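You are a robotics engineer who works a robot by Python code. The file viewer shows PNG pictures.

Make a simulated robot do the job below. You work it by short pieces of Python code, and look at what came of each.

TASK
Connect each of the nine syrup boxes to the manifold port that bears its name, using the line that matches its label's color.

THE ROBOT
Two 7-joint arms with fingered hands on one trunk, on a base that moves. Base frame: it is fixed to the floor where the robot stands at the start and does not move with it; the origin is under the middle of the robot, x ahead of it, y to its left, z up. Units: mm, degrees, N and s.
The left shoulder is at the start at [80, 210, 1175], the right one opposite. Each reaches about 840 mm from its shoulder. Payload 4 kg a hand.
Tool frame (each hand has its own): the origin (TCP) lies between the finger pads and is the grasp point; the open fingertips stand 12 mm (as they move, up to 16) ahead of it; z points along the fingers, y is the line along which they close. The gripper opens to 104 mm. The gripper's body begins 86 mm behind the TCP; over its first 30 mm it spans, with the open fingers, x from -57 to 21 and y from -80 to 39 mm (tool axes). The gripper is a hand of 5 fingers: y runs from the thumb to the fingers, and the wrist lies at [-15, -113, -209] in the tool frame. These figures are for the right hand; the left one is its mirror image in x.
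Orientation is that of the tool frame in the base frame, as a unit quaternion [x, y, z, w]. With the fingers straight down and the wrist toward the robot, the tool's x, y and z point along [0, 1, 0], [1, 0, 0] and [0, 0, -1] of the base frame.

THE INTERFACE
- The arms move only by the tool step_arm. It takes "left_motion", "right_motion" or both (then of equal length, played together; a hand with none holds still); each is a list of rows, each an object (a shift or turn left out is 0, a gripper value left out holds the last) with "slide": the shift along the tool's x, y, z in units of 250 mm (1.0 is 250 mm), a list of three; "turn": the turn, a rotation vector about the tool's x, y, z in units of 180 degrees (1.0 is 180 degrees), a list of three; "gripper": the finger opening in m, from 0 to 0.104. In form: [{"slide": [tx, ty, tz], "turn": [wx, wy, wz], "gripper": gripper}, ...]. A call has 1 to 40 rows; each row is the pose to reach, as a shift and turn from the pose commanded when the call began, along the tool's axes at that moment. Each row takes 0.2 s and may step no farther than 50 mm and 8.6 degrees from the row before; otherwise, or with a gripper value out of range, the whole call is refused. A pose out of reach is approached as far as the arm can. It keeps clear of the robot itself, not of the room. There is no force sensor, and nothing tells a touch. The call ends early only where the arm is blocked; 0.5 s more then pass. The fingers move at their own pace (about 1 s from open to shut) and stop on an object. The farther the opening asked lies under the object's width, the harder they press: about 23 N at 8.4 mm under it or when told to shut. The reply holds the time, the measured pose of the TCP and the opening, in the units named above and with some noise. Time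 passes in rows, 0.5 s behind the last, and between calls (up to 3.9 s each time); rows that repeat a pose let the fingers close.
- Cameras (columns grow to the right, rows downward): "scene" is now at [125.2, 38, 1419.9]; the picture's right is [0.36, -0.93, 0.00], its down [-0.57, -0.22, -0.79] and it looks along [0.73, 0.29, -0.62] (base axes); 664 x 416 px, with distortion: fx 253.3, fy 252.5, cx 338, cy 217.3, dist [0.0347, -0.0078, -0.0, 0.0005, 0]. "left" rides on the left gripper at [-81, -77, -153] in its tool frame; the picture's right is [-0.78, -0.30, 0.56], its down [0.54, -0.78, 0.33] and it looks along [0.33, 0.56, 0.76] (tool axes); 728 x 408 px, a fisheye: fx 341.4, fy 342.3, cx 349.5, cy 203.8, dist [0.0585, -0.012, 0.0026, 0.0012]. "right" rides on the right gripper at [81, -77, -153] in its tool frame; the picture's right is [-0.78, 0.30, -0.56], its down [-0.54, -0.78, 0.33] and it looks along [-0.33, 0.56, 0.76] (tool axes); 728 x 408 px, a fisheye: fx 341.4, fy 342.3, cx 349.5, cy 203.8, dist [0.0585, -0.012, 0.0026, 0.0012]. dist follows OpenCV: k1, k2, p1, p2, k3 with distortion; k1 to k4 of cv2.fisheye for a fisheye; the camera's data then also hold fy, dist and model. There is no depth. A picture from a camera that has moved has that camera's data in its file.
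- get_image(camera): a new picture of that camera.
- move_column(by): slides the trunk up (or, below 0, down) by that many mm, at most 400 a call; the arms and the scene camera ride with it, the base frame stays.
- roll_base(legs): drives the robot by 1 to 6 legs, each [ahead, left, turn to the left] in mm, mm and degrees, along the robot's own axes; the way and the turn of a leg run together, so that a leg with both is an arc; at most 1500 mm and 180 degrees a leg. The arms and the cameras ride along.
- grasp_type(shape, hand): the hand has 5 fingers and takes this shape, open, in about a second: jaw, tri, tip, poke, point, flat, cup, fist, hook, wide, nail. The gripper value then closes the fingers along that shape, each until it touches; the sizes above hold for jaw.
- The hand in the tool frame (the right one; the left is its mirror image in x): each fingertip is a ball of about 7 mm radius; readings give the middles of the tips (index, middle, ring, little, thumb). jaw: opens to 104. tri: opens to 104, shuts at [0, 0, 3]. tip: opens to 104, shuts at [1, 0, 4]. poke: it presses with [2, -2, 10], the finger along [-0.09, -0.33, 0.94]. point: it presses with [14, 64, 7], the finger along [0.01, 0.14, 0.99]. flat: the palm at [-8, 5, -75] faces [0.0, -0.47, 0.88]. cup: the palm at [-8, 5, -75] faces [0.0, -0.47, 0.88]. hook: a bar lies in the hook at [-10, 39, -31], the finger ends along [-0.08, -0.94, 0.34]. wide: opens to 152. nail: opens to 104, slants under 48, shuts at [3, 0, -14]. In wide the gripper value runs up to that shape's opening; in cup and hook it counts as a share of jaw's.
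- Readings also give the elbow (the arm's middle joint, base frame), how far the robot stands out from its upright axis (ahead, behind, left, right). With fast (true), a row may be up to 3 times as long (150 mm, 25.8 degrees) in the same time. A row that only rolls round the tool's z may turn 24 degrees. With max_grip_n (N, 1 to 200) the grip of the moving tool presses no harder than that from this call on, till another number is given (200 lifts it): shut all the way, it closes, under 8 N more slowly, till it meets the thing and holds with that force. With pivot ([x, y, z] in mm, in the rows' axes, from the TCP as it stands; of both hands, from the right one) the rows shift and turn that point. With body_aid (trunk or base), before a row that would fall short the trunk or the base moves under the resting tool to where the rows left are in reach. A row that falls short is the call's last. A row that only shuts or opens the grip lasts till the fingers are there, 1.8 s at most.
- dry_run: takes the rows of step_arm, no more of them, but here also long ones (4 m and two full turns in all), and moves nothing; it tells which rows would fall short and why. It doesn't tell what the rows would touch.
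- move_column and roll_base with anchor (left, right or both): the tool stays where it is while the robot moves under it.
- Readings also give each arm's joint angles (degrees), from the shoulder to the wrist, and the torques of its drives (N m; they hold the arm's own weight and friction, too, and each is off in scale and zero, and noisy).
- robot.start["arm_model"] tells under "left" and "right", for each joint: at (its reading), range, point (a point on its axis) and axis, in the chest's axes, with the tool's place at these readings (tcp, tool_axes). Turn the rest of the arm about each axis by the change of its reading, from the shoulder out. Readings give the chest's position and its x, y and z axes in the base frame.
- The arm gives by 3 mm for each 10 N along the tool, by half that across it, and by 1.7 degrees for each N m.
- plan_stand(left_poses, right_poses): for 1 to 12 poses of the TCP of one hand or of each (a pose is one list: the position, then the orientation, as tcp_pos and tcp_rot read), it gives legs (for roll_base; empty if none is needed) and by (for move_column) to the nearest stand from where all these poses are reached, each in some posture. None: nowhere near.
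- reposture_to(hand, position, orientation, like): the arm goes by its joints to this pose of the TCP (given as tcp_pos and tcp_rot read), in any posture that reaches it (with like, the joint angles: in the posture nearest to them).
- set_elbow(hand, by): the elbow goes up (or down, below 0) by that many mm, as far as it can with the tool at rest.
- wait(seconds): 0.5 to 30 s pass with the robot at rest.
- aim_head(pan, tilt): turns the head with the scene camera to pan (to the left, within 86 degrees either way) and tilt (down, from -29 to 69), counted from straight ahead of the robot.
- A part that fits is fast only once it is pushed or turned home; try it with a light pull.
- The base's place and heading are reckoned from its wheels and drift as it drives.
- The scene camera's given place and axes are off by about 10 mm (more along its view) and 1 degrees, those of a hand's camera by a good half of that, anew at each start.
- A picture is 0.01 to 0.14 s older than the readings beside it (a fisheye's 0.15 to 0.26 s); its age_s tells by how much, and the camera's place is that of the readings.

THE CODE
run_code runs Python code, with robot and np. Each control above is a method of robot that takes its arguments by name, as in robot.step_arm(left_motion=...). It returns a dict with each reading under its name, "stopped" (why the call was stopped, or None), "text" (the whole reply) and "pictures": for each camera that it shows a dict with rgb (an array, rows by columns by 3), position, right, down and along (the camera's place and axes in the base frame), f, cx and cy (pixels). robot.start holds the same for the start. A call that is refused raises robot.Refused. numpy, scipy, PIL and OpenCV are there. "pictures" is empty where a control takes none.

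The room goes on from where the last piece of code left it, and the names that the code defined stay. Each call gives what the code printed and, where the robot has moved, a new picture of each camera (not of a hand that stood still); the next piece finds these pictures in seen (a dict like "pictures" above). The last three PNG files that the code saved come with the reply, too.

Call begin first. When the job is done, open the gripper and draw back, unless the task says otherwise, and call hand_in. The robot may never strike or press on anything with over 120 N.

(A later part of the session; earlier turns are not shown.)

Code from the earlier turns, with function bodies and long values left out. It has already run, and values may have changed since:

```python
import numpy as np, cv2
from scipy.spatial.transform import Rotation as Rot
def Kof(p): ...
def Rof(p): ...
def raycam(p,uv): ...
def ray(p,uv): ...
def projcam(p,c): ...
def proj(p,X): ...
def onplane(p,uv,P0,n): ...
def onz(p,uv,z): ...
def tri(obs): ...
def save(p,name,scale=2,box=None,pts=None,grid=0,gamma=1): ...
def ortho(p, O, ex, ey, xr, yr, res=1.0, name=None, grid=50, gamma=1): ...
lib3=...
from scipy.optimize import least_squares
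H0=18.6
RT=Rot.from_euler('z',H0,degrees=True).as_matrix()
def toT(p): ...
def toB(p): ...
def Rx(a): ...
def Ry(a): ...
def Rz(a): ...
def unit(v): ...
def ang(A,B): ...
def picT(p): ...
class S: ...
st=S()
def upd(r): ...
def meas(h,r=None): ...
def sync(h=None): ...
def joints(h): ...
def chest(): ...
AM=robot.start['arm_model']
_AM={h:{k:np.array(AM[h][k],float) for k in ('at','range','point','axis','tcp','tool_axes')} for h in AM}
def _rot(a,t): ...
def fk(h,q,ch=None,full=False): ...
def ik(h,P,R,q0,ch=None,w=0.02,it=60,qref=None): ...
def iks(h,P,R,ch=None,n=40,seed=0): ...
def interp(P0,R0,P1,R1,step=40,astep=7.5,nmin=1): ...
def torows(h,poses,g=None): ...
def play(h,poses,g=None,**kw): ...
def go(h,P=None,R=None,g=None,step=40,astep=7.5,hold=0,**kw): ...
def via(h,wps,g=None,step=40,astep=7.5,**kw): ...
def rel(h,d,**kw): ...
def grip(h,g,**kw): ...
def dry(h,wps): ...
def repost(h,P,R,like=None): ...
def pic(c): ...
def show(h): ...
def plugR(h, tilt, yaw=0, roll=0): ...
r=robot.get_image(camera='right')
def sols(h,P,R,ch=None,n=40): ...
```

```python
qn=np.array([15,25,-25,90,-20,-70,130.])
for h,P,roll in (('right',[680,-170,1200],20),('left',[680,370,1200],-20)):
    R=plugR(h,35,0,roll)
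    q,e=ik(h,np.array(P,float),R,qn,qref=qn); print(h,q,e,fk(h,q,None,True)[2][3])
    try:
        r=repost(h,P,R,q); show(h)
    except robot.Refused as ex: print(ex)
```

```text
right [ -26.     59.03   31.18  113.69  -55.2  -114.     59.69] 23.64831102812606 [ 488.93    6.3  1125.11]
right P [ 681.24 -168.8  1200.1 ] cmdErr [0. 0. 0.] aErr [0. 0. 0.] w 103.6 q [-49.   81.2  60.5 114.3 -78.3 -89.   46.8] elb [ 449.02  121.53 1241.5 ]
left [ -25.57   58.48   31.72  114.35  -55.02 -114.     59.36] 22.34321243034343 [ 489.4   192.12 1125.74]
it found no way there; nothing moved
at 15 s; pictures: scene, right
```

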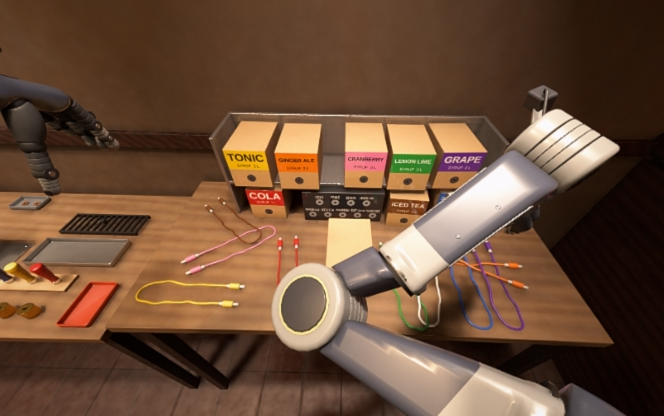

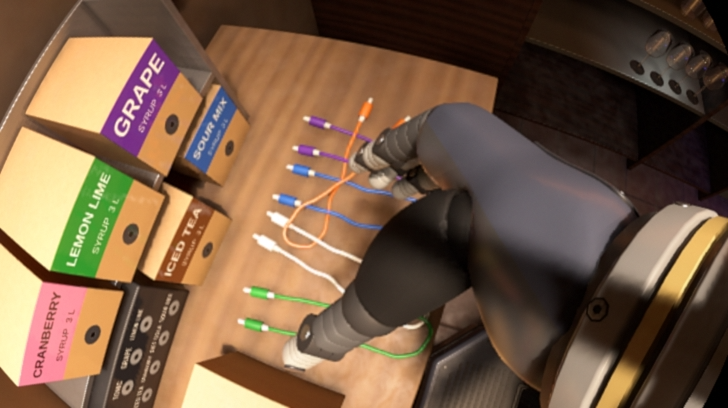

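```python
go('right',[720,-170,1080],plugR('right',40,0,20)); show('right')
r=upd(robot.set_elbow(hand='right',by=-150)); show('right')
for shp in ('tip','tri','nail'):
    r=upd(robot.grasp_type(shape=shp,hand='right')); print(shp,r['right_gripper_width'],r['right_fingertips'])
    for g in (40,16):
        grip('right',g); print(g,st.r['right_gripper_width'],st.r['right_fingertips'])
    save(pic('right'),shp+'.png',1.5)
```

```text
right P [ 718.54 -173.02 1082.7 ] cmdErr [-1.46 -3.02  2.7 ] aErr [ 0.    0.33 -0.32] w 103.6 q [-53.9  64.7  79.4 111.7 -58.2 -71.2  58. ] elb [ 414.35  117.58 1163.4 ]
right P [ 718.8  -173.21 1081.9 ] cmdErr [-1.2  -3.21  1.9 ] aErr [-0.12 -0.18 -0.68] w 103.6 q [ -19.9   30.4   25.   111.8  -30.6 -100.7   87.8] elb [ 393.54  -57.11 1025.3 ]
tip 97.9 [[0.1, 58.1, 1.1], [-9.6, -2.9, -43.4], [-24.5, -7.0, -51.1], [-35.5, -8.7, -57.5], [0.3, -58.5, 2.3]]
40 40.0 [[0.1, 27.2, 4.1], [-9.2, -3.9, -47.5], [-25.0, -7.2, -56.2], [-37.4, -8.4, -61.8], [-0.9, -27.5, 2.9]]
16 15.2 [[0.9, 14.6, 4.0], [-8.9, -4.2, -47.9], [-25.0, -7.2, -56.2], [-37.4, -8.4, -61.8], [0.0, -15.1, 3.0]]
tri 95.3 [[8.0, 57.1, 3.9], [-9.6, 52.7, 4.0], [-24.7, -7.7, -55.1], [-36.5, -7.0, -62.1], [-0.1, -58.1, 2.1]]
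40 39.7 [[9.2, 26.1, 4.0], [-8.8, 27.2, 4.1], [-24.7, -7.7, -55.1], [-36.5, -7.0, -62.1], [0.4, -26.8, 2.9]]
16 13.0 [[9.3, 14.2, 3.8], [-9.6, 15.0, 4.4], [-24.7, -7.7, -55.1], [-37.0, -8.0, -62.0], [0.8, -16.4, 2.8]]
nail 101.9 [[1.4, 56.6, 3.9], [-8.5, -3.0, -44.6], [-24.7, -7.7, -55.1], [-37.0, -8.0, -62.0], [1.4, -58.2, 2.2]]
40 40.1 [[2.2, 26.4, -14.0], [-9.1, -3.0, -47.5], [-25.3, -7.3, -56.2], [-36.8, -7.3, -63.0], [0.8, -26.4, -15.7]]
16 15.6 [[3.4, 14.7, -13.1], [-9.2, -4.1, -46.5], [-24.9, -7.6, -54.7], [-36.1, -7.7, -62.0], [3.6, -16.5, -15.3]]
at 32 s; pictures: scene, right, tip.png, tri.png, nail.png
```

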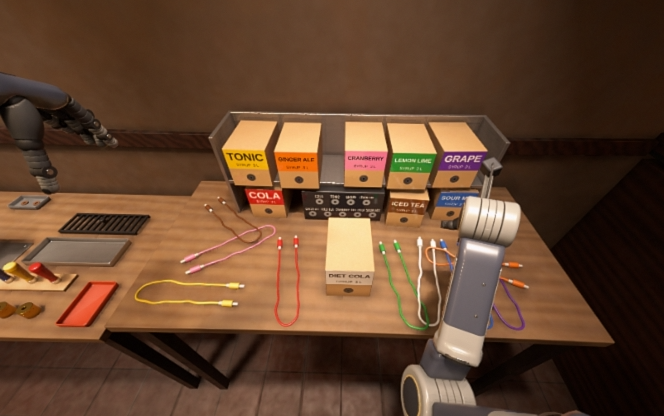

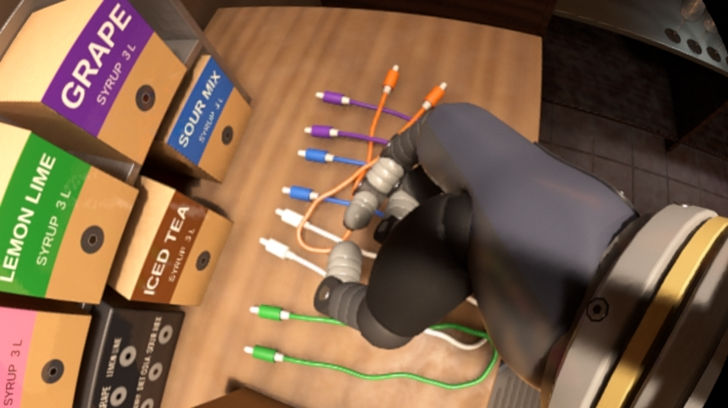

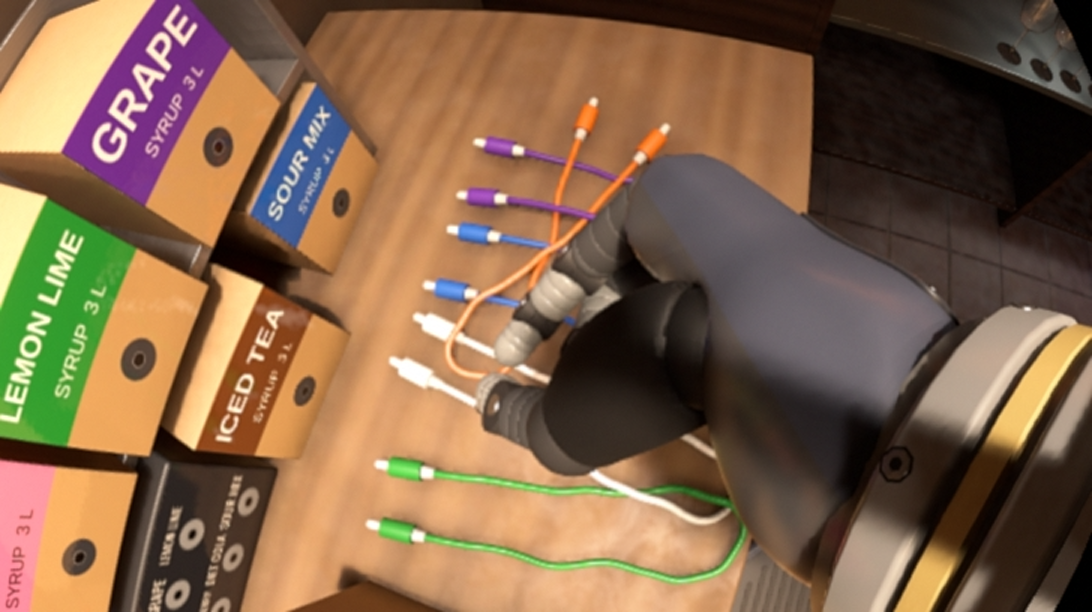

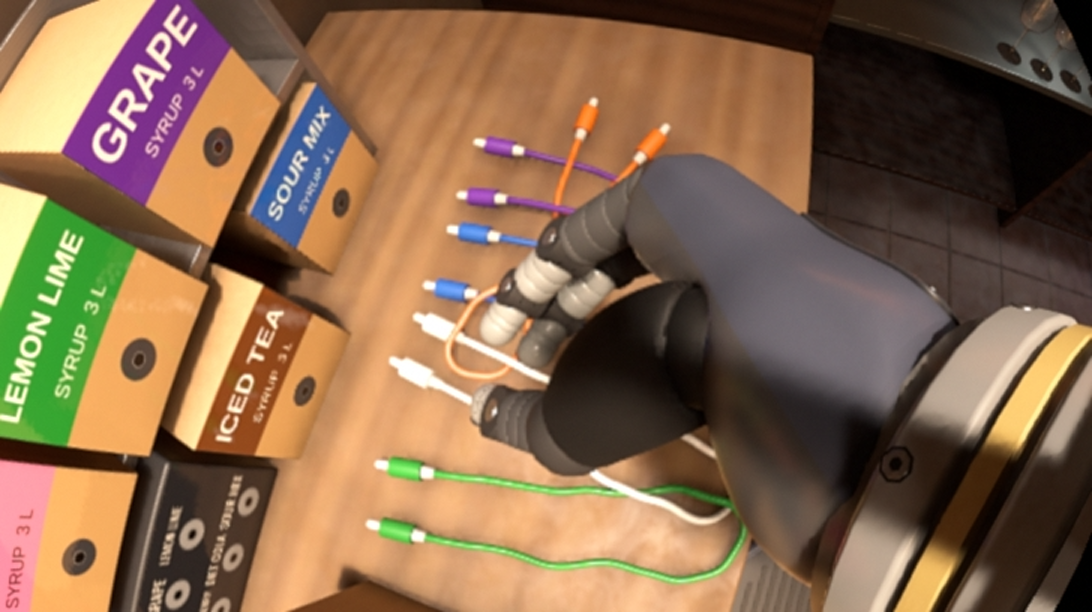

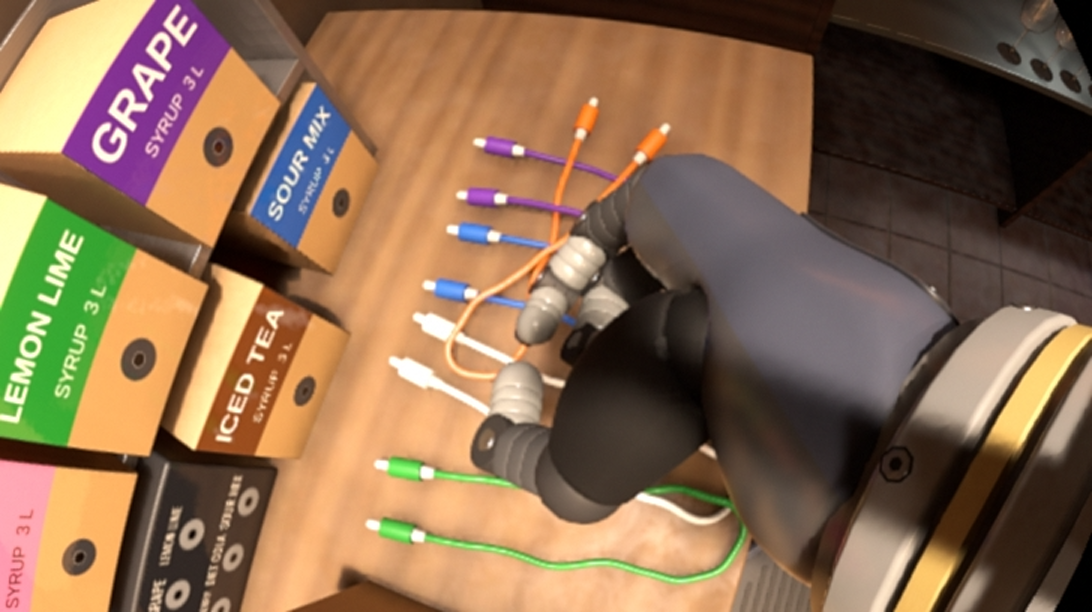

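```python
r=upd(robot.grasp_type(shape='tip',hand='right'))
go('right',[660,-200,1080],g=40); show('right')
print(dry('left',[([660,420,1120],None),([660,420,1100],plugR('left',40,0,-20))]))
sols('left',[660,420,1100],plugR('left',40,0,-20))
```

```text
right P [ 660.37 -200.72 1082.2 ] cmdErr [ 0.37 -0.72  2.2 ] aErr [-0.1  -0.23 -0.44] w 56.0 q [ -17.8   23.3   28.9  124.1  -25.5 -104.7   81.9] elb [ 367.1  -69.2 1012. ]
every row is in reach
left fingertips at the last pose, as now bent (base frame): [[479.0, 661.0, 1081.0], [468.0, 654.0, 1070.0], [454.0, 647.0, 1062.0], [432.0, 639.0, 1068.0], [510.0, 554.0, 1119.0]]
23 [  75.   77.  -87.  123. -137.   92.  -27.] [ 328.  595. 1229.]
15 [  72.  109. -105.  123. -123.   68.   -7.] [ 341.  582. 1395.]
5 [  65.   44.  -62.  123.   17. -110.  123.] [ 342.  499. 1073.]
1 [  64.   44.  -62.  123. -163.  110.  -58.] [ 342.  496. 1071.]
5 [  64.   44.  -62.  123.   17. -110.  122.] [ 342.  496. 1071.]
2 [  41.   29.  -31.  123.   -2. -113.  101.] [ 362.  400. 1023.]
4 [  -2.   26.   18.  123.  160.  109. -100.] [ 386.  296. 1017.]
10 [ -19.   31.   38.  123.  -28. -105.   71.] [ 397.  249. 1028.]
18 [ -36.   42.   60.  123.  142.   97. -121.] [ 415.  180. 1064.]
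1 [-39. 123. 116. 123. -61. -28.   2.] [ 449.  137. 1465.]
24 [-44.  57.  74. 123. -48. -86.  47.] [ 433.  119. 1127.]
18 [ -48.   91.   94.  123.  120.   58. -154.] [ 455.   71. 1303.]
at 34 s; pictures: scene, right
```

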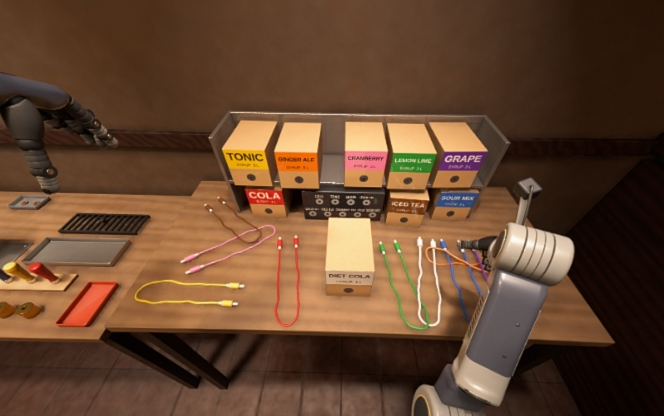

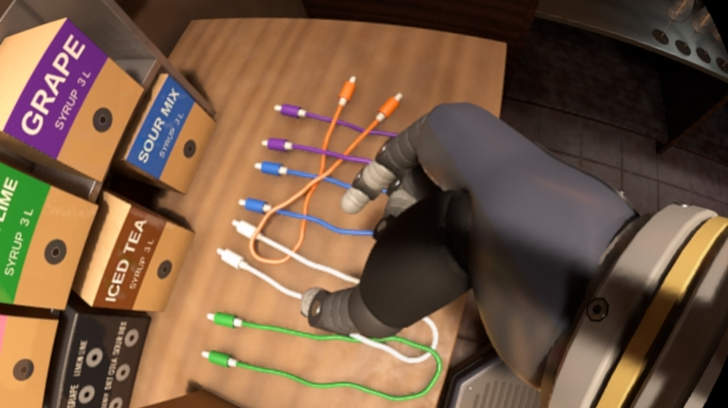

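```python
via('left',[([660,420,1150],None),([660,420,1100],plugR('left',40,0,-20))]); show('left')
r=upd(robot.grasp_type(shape='tip',hand='left'))
grip('left',40)
c0=chest()
r=upd(robot.roll_base(legs=[[60,0,0]]))
c1=chest(); print(c0[0],c1[0]); sync(); show('left'); show('right'); print(r['text'])
```

```text
left P [ 657.95  418.18 1099.9 ] cmdErr [-2.05 -1.82 -0.1 ] aErr [ 0.05 -0.06  0.03] w 103.7 q [  63.    41.9  -60.1  124.4   15.  -111.7  121. ] elb [ 345.4   488.02 1064.9 ]
[ 192.11   99.94 1293.9 ] [ 254.5    99.42 1293.5 ]
left P [ 721.22  417.46 1099.9 ] cmdErr [0. 0. 0.] aErr [0. 0. 0.] w 39.4 q [  63.    41.9  -60.1  124.4   15.  -111.8  120.9] elb [ 404.05  485.8  1065.2 ]
right P [ 720.96 -202.22 1082.  ] cmdErr [0. 0. 0.] aErr [0. 0. 0.] w 38.8 q [ -17.8   23.4   28.8  124.2  -25.6 -104.9   81.8] elb [ 426.54  -71.59 1012.1 ]
clock: 43.3
left_tcp_pos: [550.4, 625.7, 1099.9]
left_tcp_rot: [-0.207, 0.904, -0.107, 0.359]
left_gripper_width: 39.4
left_shape: tip
left_fingertips: [[-0.5, 27.2, 3.8], [8.7, -4.0, -47.5], [25.0, -7.0, -56.1], [37.8, -7.6, -61.4], [-0.2, -27.9, 2.4]]
left_joint angles: [63.0, 41.9, -60.1, 124.4, 15.0, -111.8, 120.9]
left_joint torques: [-0.49, 7.7, 2.13, 2.17, -0.29, 0.49, -0.35]
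left_elbow: [228.0, 589.3, 1065.2]
right_tcp_pos: [747.8, 38.3, 1082.0]
right_tcp_rot: [0.923, 0.087, 0.308, -0.213]
right_gripper_width: 38.8
right_shape: tip
right_fingertips: [[-0.6, 26.6, 4.2], [-9.2, -4.1, -46.5], [-24.9, -7.6, -54.7], [-37.2, -8.4, -61.3], [0.3, -27.8, 3.1]]
right_joint angles: [-17.8, 23.4, 28.8, 124.2, -25.6, -104.9, 81.8]
right_joint torques: [0.22, 6.07, -0.12, 2.92, -0.02, 0.59, -0.1]
right_elbow: [427.1, 68.2, 1012.1]
trunk travel left (down, up): [-668.0, 172.0]
robot x, y, heading: [206.7, 179.7, 18.4]
stands out: [486.0, 270.0, 463.0, 360.0]
chest position: [209.5, 175.4, 1293.5]
chest axes: [[0.9496, 0.3134, -0.0032], [-0.3134, 0.9496, -0.0005], [0.0029, 0.0015, 1.0]]
head pan, tilt: [0.1, 45.0]
at 43 s; pictures: scene, right, left
```

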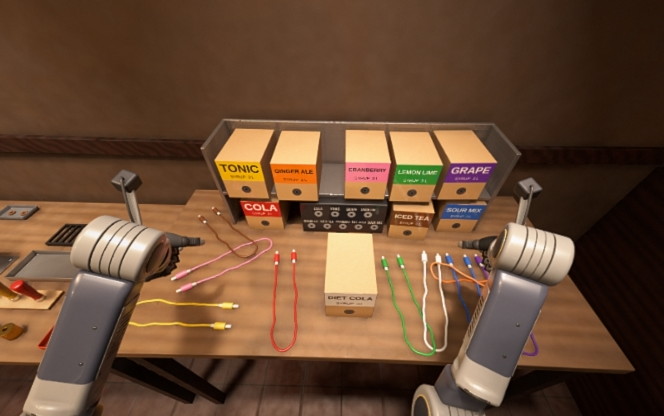

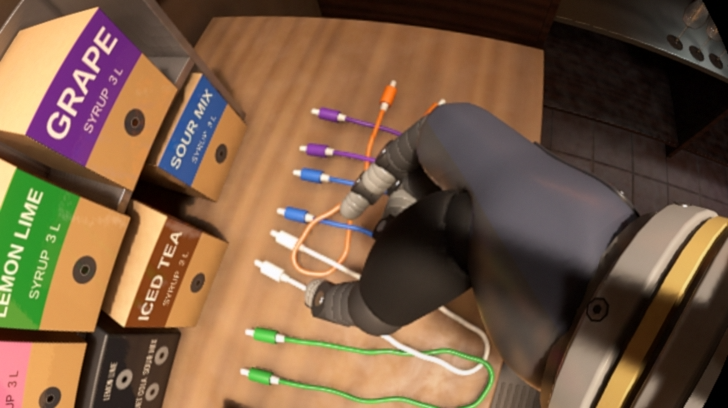

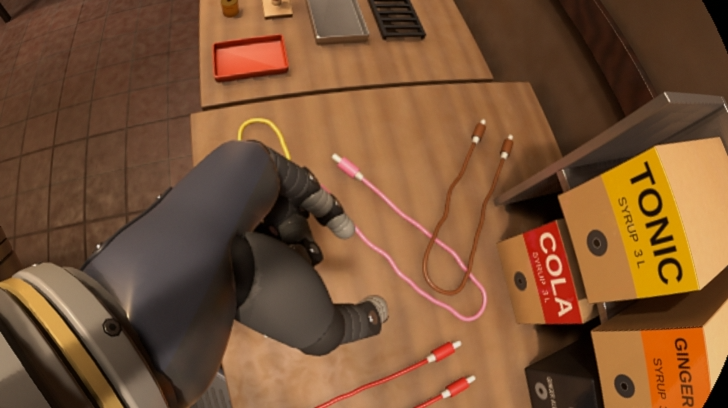

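```python
shots={'left':[],'right':[]}
def shot(h):
    robot_wait(0.5)
    p=pic(h); p['q']=joints(h); shots[h].append(p)
    Rc=Rof(p); P,R=st.cmd[h]; Pm,Rm=meas(h)
    print(len(shots[h])-1,'cam in cmd',R.T@(p['position']-P),np.degrees(Rot.from_matrix(R.T@Rc).as_rotvec()),'in meas',Rm.T@(p['position']-Pm),np.degrees(Rot.from_matrix(Rm.T@Rc).as_rotvec()),joints(h).round())
    return p
def robot_wait(t): return upd(robot.wait(seconds=t))
wps=[([760,-200,1060],plugR('right',55,0,0)),([780,-100,1060],plugR('right',60,20,10)),([800,-20,1060],plugR('right',60,30,20)),([810,60,1060],plugR('right',55,30,30)),([780,120,1070],plugR('right',65,40,30))]
print(dry('right',wps))
shot('right')
for P,R in wps:
    if not go('right',P,R): break
    shot('right')
for i in (2,3,4): save(shots['right'][i],f'v{i}.png',2)
```

```text
every row is in reach
right fingertips at the last pose, as now bent (base frame): [[721.0, 355.0, 1057.0], [677.0, 323.0, 1084.0], [663.0, 315.0, 1075.0], [653.0, 309.0, 1069.0], [680.0, 379.0, 1084.0]]
0 cam in cmd [  81.28  -79.09 -152.61] [-38.65  38.5  143.63] in meas [  81.58  -79.13 -152.48] [-38.65  38.5  143.63] [ -18.   23.   29.  124.  -26. -105.   82.]
1 cam in cmd [  81.28  -77.17 -152.59] [-38.39  38.45 143.84] in meas [  79.6   -77.59 -151.43] [-38.6   38.53 143.65] [-26.   5.  22. 117. -44. -74. 107.]
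2 cam in cmd [  82.59  -79.1  -153.99] [-38.73  38.57 143.65] in meas [  79.77  -77.17 -152.08] [-38.61  38.41 143.62] [-28.   4.  19. 119. -25. -67. 102.]
3 cam in cmd [  81.99  -81.81 -155.16] [-38.48  38.78 143.69] in meas [  81.4   -78.55 -151.49] [-38.69  38.49 143.65] [-29.  12.  17. 114. -14. -72.  99.]
4 cam in cmd [  79.31  -81.41 -154.07] [-38.77  38.54 143.65] in meas [  80.78  -77.93 -151.13] [-38.72  38.42 143.63] [-34.  24.  14. 106. -15. -83. 106.]
5 cam in cmd [  80.96  -79.11 -154.36] [-38.49  38.34 143.94] in meas [  80.08  -76.56 -151.72] [-38.52  38.54 143.69] [-40.  17.  11. 110. -15. -74. 114.]
at 52 s; pictures: scene, right, v2.png, v3.png, v4.png
```

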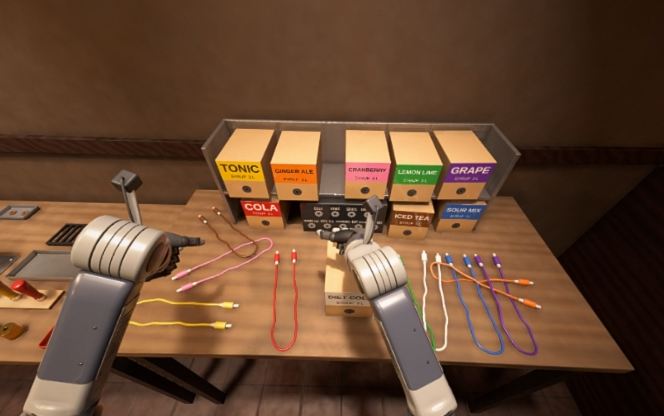

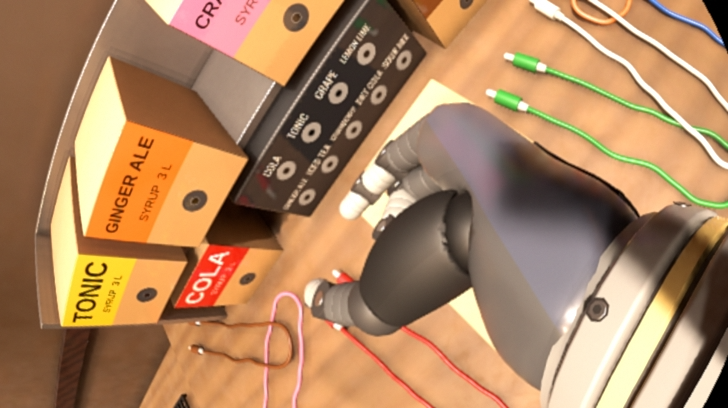

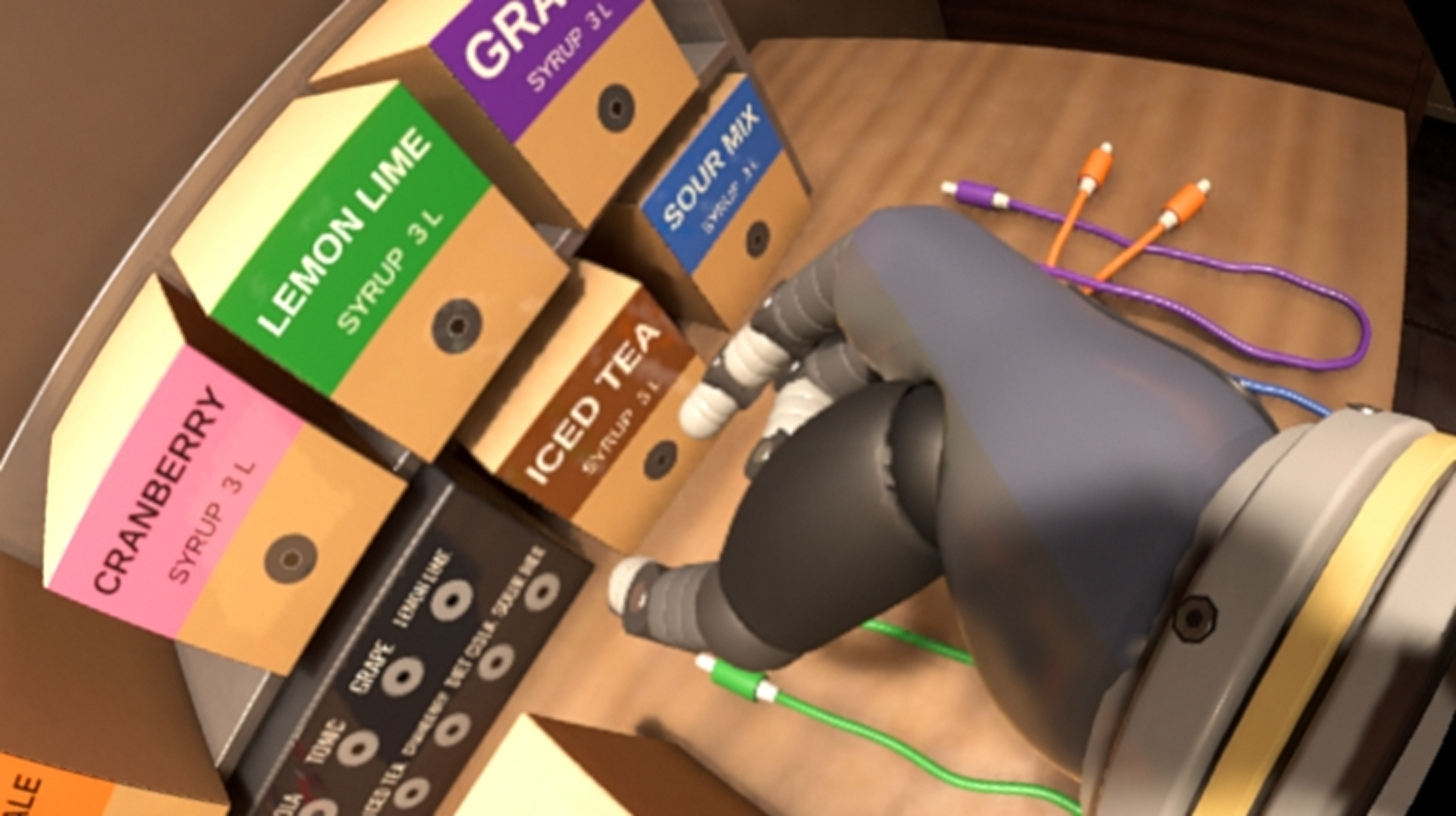

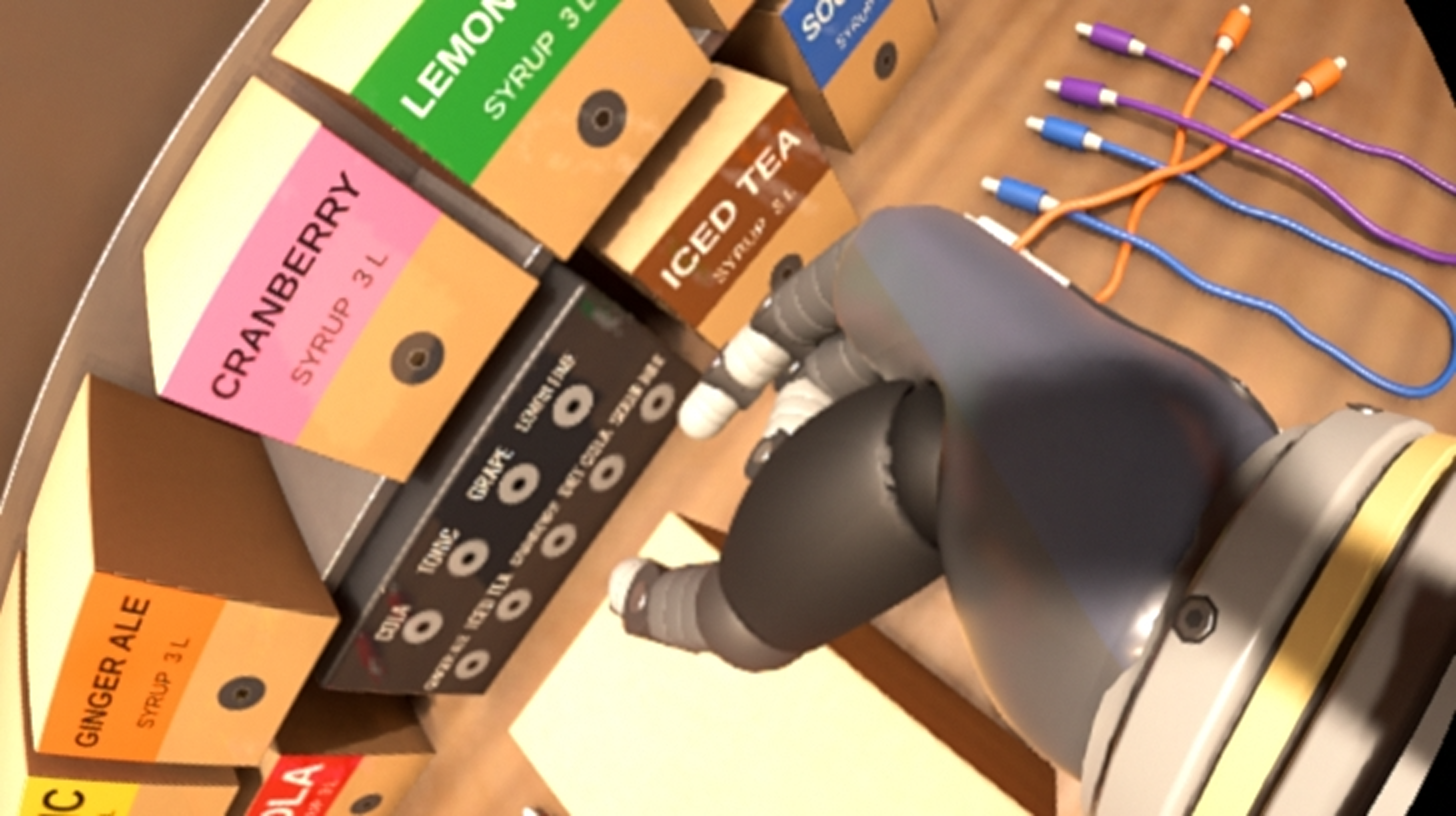

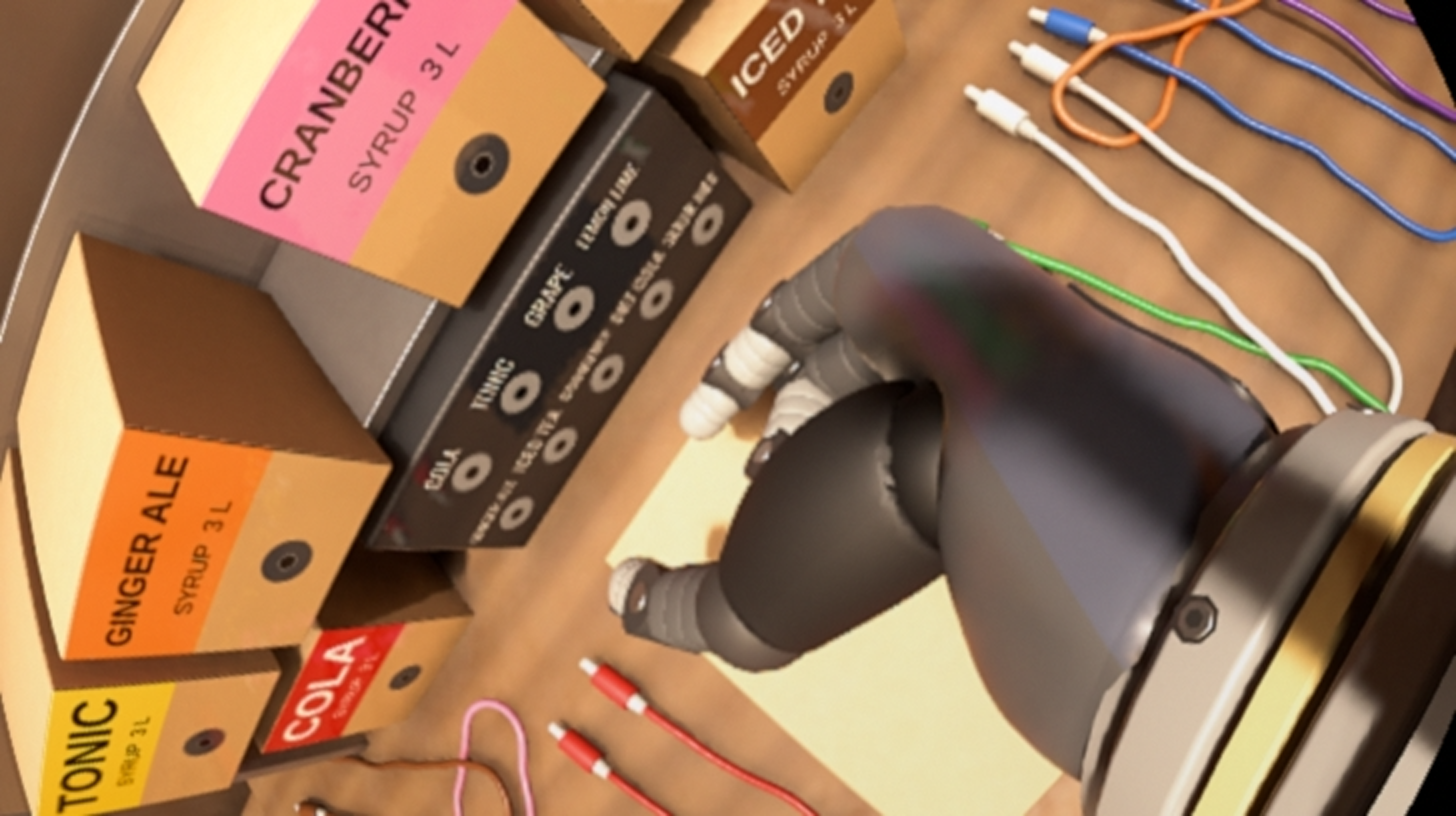

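```python
wps=[([790,20,1060],plugR('right',75,10,0)),([800,-90,1000],plugR('right',70,35,40)),([850,-150,960],plugR('right',55,35,30)),([850,-230,960],plugR('right',50,0,10)),([760,-260,1060],plugR('right',45,0,25))]
print(dry('right',wps))
for P,R in wps:
    if not go('right',P,R): break
    shot('right')
wps=[([780,400,1060],plugR('left',55,0,0)),([790,300,1060],plugR('left',60,-20,-10)),([800,220,1060],plugR('left',60,-30,-20)),([810,140,1060],plugR('left',55,-30,-30)),([790,180,1060],plugR('left',75,-10,0)),([800,290,1000],plugR('left',70,-35,-40)),([850,330,960],plugR('left',55,-35,-30)),([850,420,960],plugR('left',50,0,-10)),([760,440,1060],plugR('left',45,0,-25))]
print(dry('left',wps))
shot('left')
for P,R in wps:
    if not go('left',P,R): break
    shot('left')
save(shots['right'][8],'v0.png',2);save(shots['left'][7],'v1.png',2);save(shots['left'][6],'v2.png',2)
```

```text
every row is in reach
right fingertips at the last pose, as now bent (base frame): [[812.0, -24.0, 1047.0], [767.0, -23.0, 1087.0], [749.0, -24.0, 1083.0], [736.0, -25.0, 1080.0], [796.0, 23.0, 1071.0]]
6 cam in cmd [  81.81  -76.07 -153.68] [-38.38  38.52 143.67] in meas [  80.07  -76.39 -150.77] [-38.74  38.59 143.64] [-46.  10.   5.  97. -73. -73. 149.]
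7 cam in cmd [  79.36  -81.08 -151.36] [-38.11  38.74 143.68] in meas [  80.07  -75.37 -153.16] [-38.54  38.55 143.49] [-18.   5.  30. 106.  22. -63.  88.]
8 cam in cmd [  79.47  -80.85 -150.18] [-38.51  38.27 143.46] in meas [  81.38  -76.29 -151.54] [-38.62  38.41 143.81] [ -9.  21.  33.  89.  16. -69.  60.]
9 cam in cmd [  79.52  -78.36 -154.35] [-38.53  38.17 143.68] in meas [  80.91  -77.1  -151.47] [-38.84  38.39 143.54] [-20.  18.  31.  90. -34. -59. 103.]
10 cam in cmd [  78.74  -77.39 -154.53] [-38.79  38.54 143.56] in meas [  81.64  -77.37 -152.39] [-38.61  38.68 143.68] [-10.  25.  37. 114. -14. -93.  78.]
every row is in reach
left fingertips at the last pose, as now bent (base frame): [[573.0, 682.0, 1045.0], [538.0, 653.0, 1085.0], [524.0, 643.0, 1082.0], [512.0, 637.0, 1078.0], [588.0, 635.0, 1069.0]]
0 cam in cmd [ -80.35  -77.16 -152.95] [ -38.64  -38.6  -143.71] in meas [ -82.86  -77.26 -151.9 ] [ -38.64  -38.6  -143.71] [  63.   42.  -60.  124.   15. -112.  121.]
1 cam in cmd [ -80.03  -78.96 -153.49] [ -38.94  -38.98 -143.58] in meas [ -81.62  -76.94 -152.94] [ -38.77  -38.55 -143.61] [ 63.  34. -87. 114. -25. -93. 134.]
2 cam in cmd [ -79.47  -76.12 -153.34] [ -38.63  -38.42 -143.54] in meas [ -81.9   -76.25 -151.77] [ -38.69  -38.55 -143.6 ] [ 66.  32. -92. 118. -15. -76. 133.]
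3 cam in cmd [ -80.89  -77.83 -152.08] [ -39.03  -38.71 -143.7 ] in meas [ -83.25  -76.53 -151.77] [ -38.62  -38.57 -143.6 ] [ 51.  34. -81. 115.  -1. -76. 134.]
4 cam in cmd [ -80.23  -76.92 -152.45] [ -38.57  -38.82 -143.85] in meas [ -80.49  -76.12 -152.19] [ -38.53  -38.6  -143.66] [ 29.  42. -69. 106.  10. -84. 143.]
5 cam in cmd [ -80.9   -77.81 -152.83] [ -38.79  -38.93 -143.36] in meas [ -82.17  -75.48 -152.39] [ -38.61  -38.4  -143.57] [ 19.  25. -78.  98. -54. -94. 159.]
6 cam in cmd [ -78.14  -79.22 -154.69] [ -38.21  -38.94 -143.6 ] in meas [ -81.43  -77.24 -151.94] [ -38.62  -38.57 -143.62] [ 83.  36. -97. 107.  26. -47. 128.]
7 cam in cmd [ -81.79  -79.45 -152.91] [ -38.82  -38.36 -143.71] in meas [ -83.42  -78.52 -152.21] [ -38.69  -38.44 -143.47] [ 67.  50. -91.  90.  38. -45. 116.]
8 cam in cmd [ -79.65  -78.08 -152.84] [ -38.46  -38.41 -143.68] in meas [ -81.24  -78.99 -153.14] [ -38.63  -38.62 -143.69] [ 58.  43. -86.  90.  -8. -75. 147.]
9 cam in cmd [ -80.63  -76.79 -152.73] [ -38.88  -38.47 -143.67] in meas [ -82.83  -76.88 -151.67] [ -38.67  -38.26 -143.63] [ 76.  47. -76. 116.  22. -91. 132.]
at 81 s; pictures: scene, right, left, v0.png, v1.png, v2.png
```

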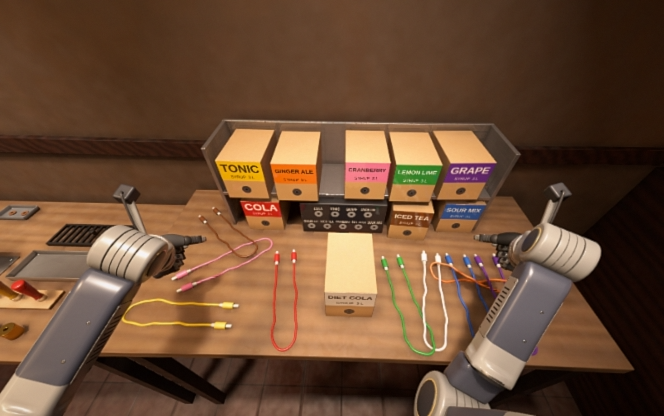

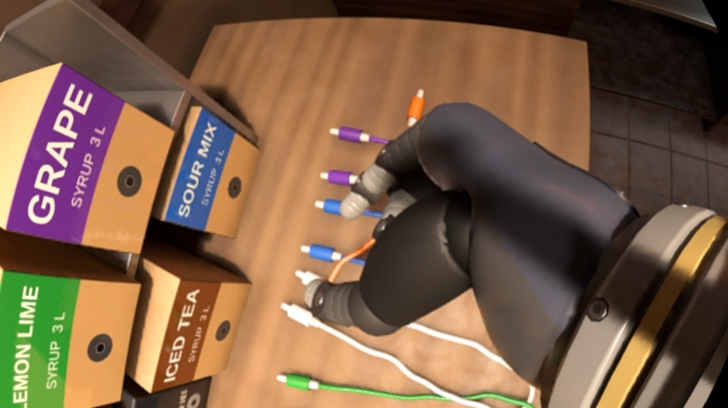

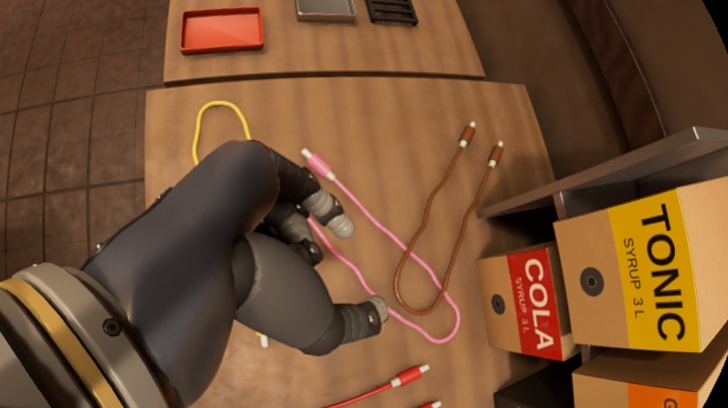

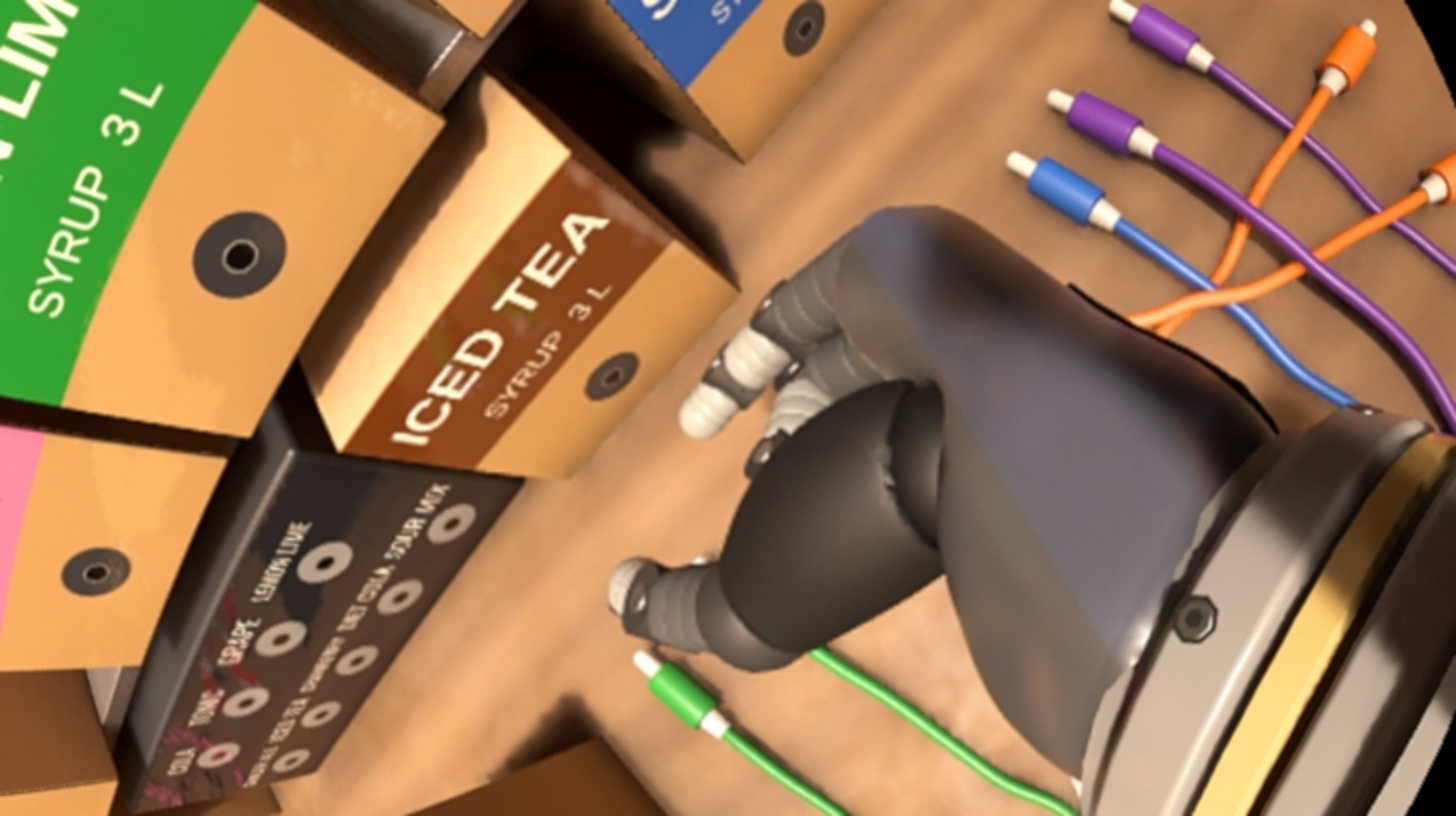

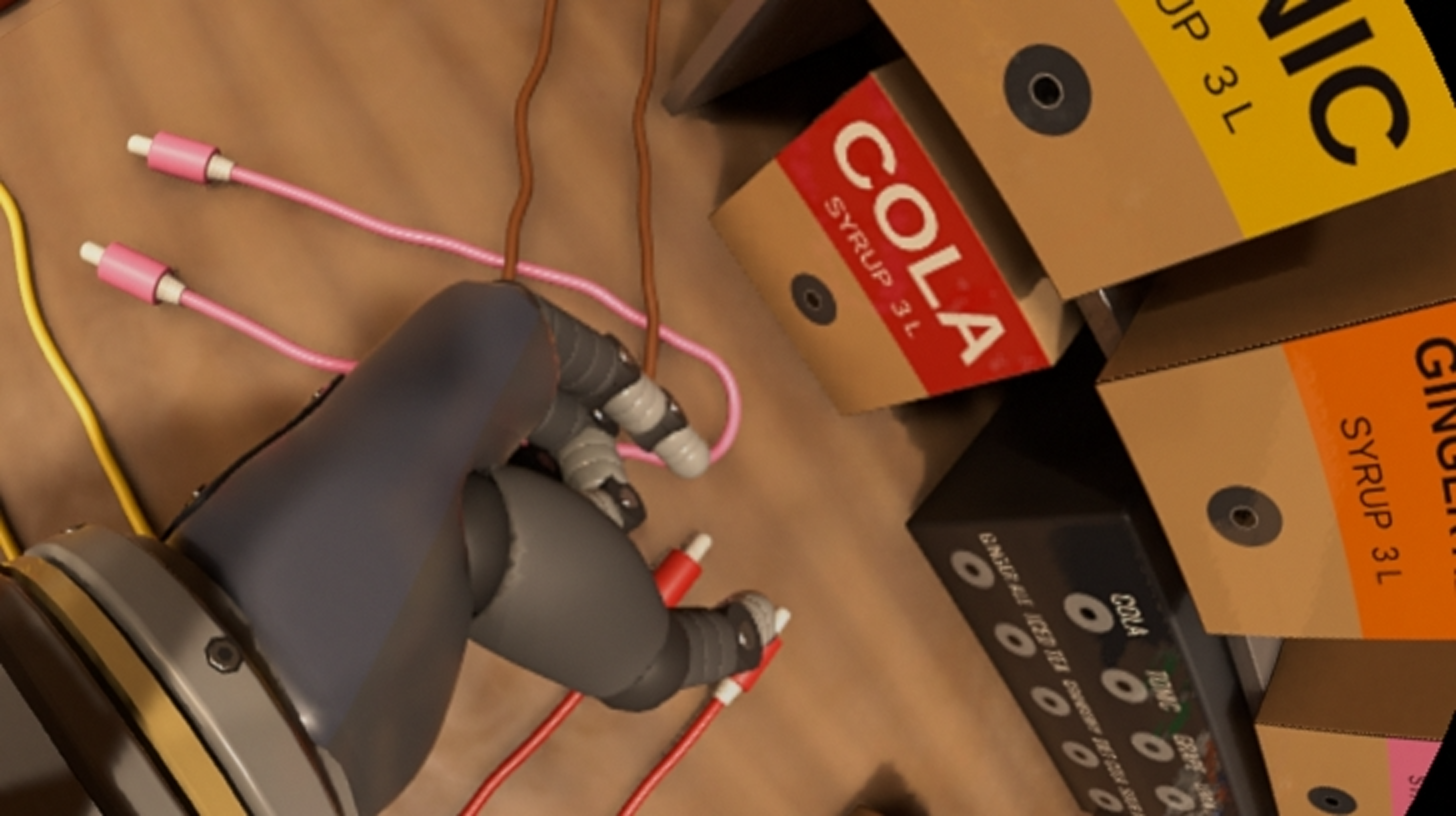

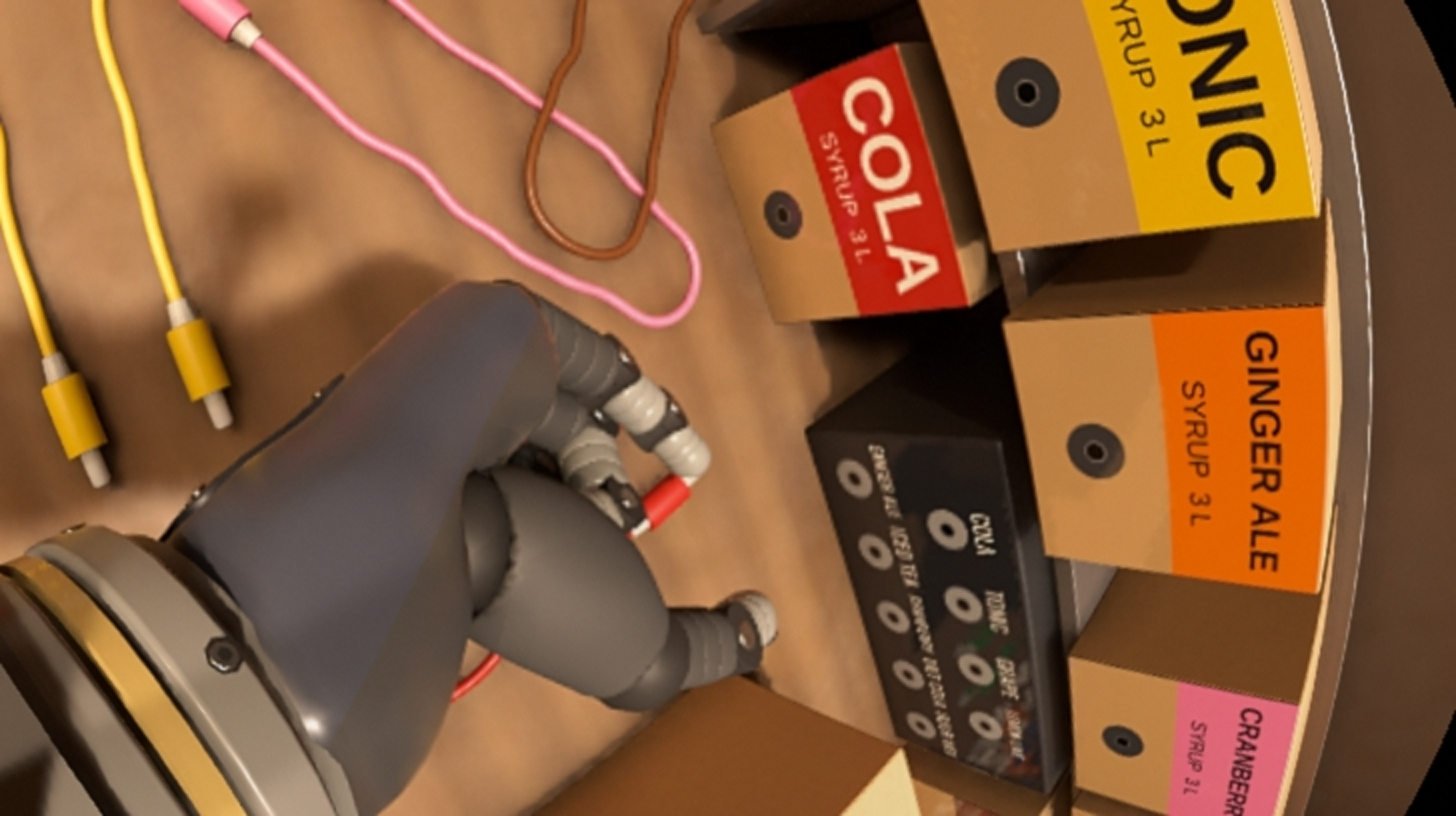

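```python
clicks={('right',2):dict(GRAPE=(615,107),LEMON=(457,326),CRAN=(290,559),SOUR=(757,239),ICED=(660,460),mLEMON=(451,599),mGRAPE=(403,676),mTONIC=(357,749),mSOUR=(541,591),mDIET=(495,663),mCRAN=(452,730),mICED=(411,793)),
('right',3):dict(LEMON=(602,118),CRAN=(417,358),GINGER=(241,693),SOUR=(884,59),COLA=(366,803),mLEMON=(572,406),mGRAPE=(518,484),mTONIC=(467,556),mCOLA=(422,626),mSOUR=(657,402),mDIET=(606,472),mCRAN=(558,540),mICED=(513,604),mGINGER=(470,664)),
('right',4):dict(CRAN=(482,163),GINGER=(287,561),TONIC=(203,742),COLA=(404,677),ICED=(838,92),mLEMON=(631,222),mGRAPE=(573,308),mTONIC=(520,392),mCOLA=(471,471),mSOUR=(707,224),mDIET=(655,298),mCRAN=(605,373),mICED=(559,445),mGINGER=(515,513)),
('right',8):dict(LEMON=(239,255),CRAN=(96,572),ICED=(612,376),SOUR=(804,27),mLEMON=(325,562),mGRAPE=(281,638),mTONIC=(245,702),mCOLA=(218,755),mSOUR=(451,524),mDIET=(399,596),mCRAN=(356,660),mICED=(320,714),mGINGER=(290,760)),
('right',10):dict(GRAPE=(258,362),LEMON=(198,696),SOUR=(470,374),ICED=(446,662)),
('left',7):dict(TONIC=(1047,89),COLA=(813,299),GINGER=(1244,515),CRAN=(1332,800),mCOLA=(1087,612),mTONIC=(1125,685),mGRAPE=(1151,746),mLEMON=(1173,799),mGINGER=(972,569),mICED=(1015,638),mCRAN=(1050,701),mDIET=(1080,755),mSOUR=(1104,801)),
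('left',6):dict(TONIC=(1027,91),COLA=(783,214),GINGER=(1095,450),CRAN=(1123,741),mCOLA=(947,529),mTONIC=(963,604),mGRAPE=(975,669),mLEMON=(986,724),mGINGER=(854,479),mICED=(875,551),mCRAN=(892,616),mDIET=(908,674),mSOUR=(920,725))}
obs=[(shots[h][i],h,n,(np.array(uv)+.5)/2-.5) for (h,i),d in clicks.items() for n,uv in d.items()]
names=sorted({o[2] for o in obs})
CAL={'left':np.zeros(6),'right':np.zeros(6),'scene':np.zeros(6)}
def corr(p,c):
    R=Rof(p); q=dict(p); q['position']=p['position']+R@c[:3]; R2=R@Rot.from_rotvec(np.radians(c[3:6])).as_matrix()
    q['right'],q['down'],q['along']=R2.T
    if len(c)>6:
        q['f']=p['f']*(1+c[6]/100); q['fy']=p['fy']*(1+c[6]/100); q['cx']=p['cx']+c[7]; q['cy']=p['cy']+c[8]
    return q
def BA(obs,X0,nc=6,perview=None):
    names=sorted({o[2] for o in obs}); views=list({id(o[0]):o for o in obs}.values()); vid={id(o[0]):i for i,o in enumerate(views)}
    grp=[[o for o in obs if o[0] is v[0]] for v in views]
    def un(x): return {'left':x[:nc],'right':x[nc:2*nc]},dict(zip(names,x[2*nc:2*nc+3*len(names)].reshape(-1,3))),x[2*nc+3*len(names):].reshape(-1,6)
    def f(x):
        C,X,V=un(x); res=[]
        for i,g in enumerate(grp):
            c=C[g[0][1]].copy()
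            if perview: c[:6]+=V[i]
            res.append((proj(corr(g[0][0],c),np.array([X[o[2]] for o in g]))-np.array([o[3] for o in g])).ravel())
        pr=np.array([6,6,6,.7,.7,.7,.5,2,2])[:nc]
        res+=[C['left']/pr*.3,C['right']/pr*.3]
        if perview: res.append((V/np.array(perview)).ravel()*.3)
        return np.concatenate(res)
    x0=np.r_[np.zeros(2*nc),np.concatenate([X0[n] for n in names]),np.zeros(6*len(views) if perview else 0)]
    so=least_squares(f,x0,loss='soft_l1',f_scale=.6)
    C,X,V=un(so.x); rs=so.fun[:2*len(obs)]
    print('rms',np.sqrt(np.mean(rs**2)),'med',np.median(abs(rs)),C)
    return C,X,V,grp,rs
X0={n:tri([(o[0],o[3]) for o in obs if o[2]==n])[0] for n in names}
C,X,V,grp,rs=BA(obs,X0)
for n in names: print(n,X0[n],X[n])
```

```text
rms 0.3248258199713347 med 0.19225573929334416 {'left': array([-5.52,  4.17, -0.96,  0.21,  0.12,  0.66]), 'right': array([ 8.65, 14.26,  5.49,  0.2 , -0.07, -0.14])}
COLA [994.02 345.53 885.27] [982.64 344.88 883.53]
CRAN [ 985.34    8.44 1043.39] [ 970.9    13.24 1037.17]
GINGER [ 977.78  216.54 1041.18] [ 963.44  218.09 1037.68]
GRAPE [ 980.26 -286.88 1045.92] [ 967.4  -276.09 1037.45]
ICED [ 945.62 -146.27  890.23] [ 934.11 -139.03  882.61]
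LEMON [ 970.31 -133.06 1047.49] [ 957.94 -125.54 1037.81]
SOUR [ 979.7  -324.96  886.9 ] [ 967.39 -314.82  880.65]
TONIC [ 991.11  370.96 1038.4 ] [ 975.15  368.97 1038.57]
mCOLA [981.88 156.27 945.12] [968.78 158.29 941.3 ]
mCRAN [979.18  75.06 884.87] [966.29  77.88 881.04]
mDIET [977.44  19.91 884.85] [964.29  23.69 881.21]
mGINGER [982.15 183.66 885.48] [969.8  185.11 882.15]
mGRAPE [978.54  47.21 945.2 ] [965.02  50.72 940.64]
mICED [980.94 129.74 885.36] [968.39 131.63 881.24]
mLEMON [976.9   -7.9  945.05] [962.9   -3.37 940.78]
mSOUR [975.5  -35.34 884.12] [961.89 -30.36 880.86]
mTONIC [980.04 101.98 946.28] [966.76 104.43 941.55]
at 81 s; pictures: none, as the robot has not moved
```

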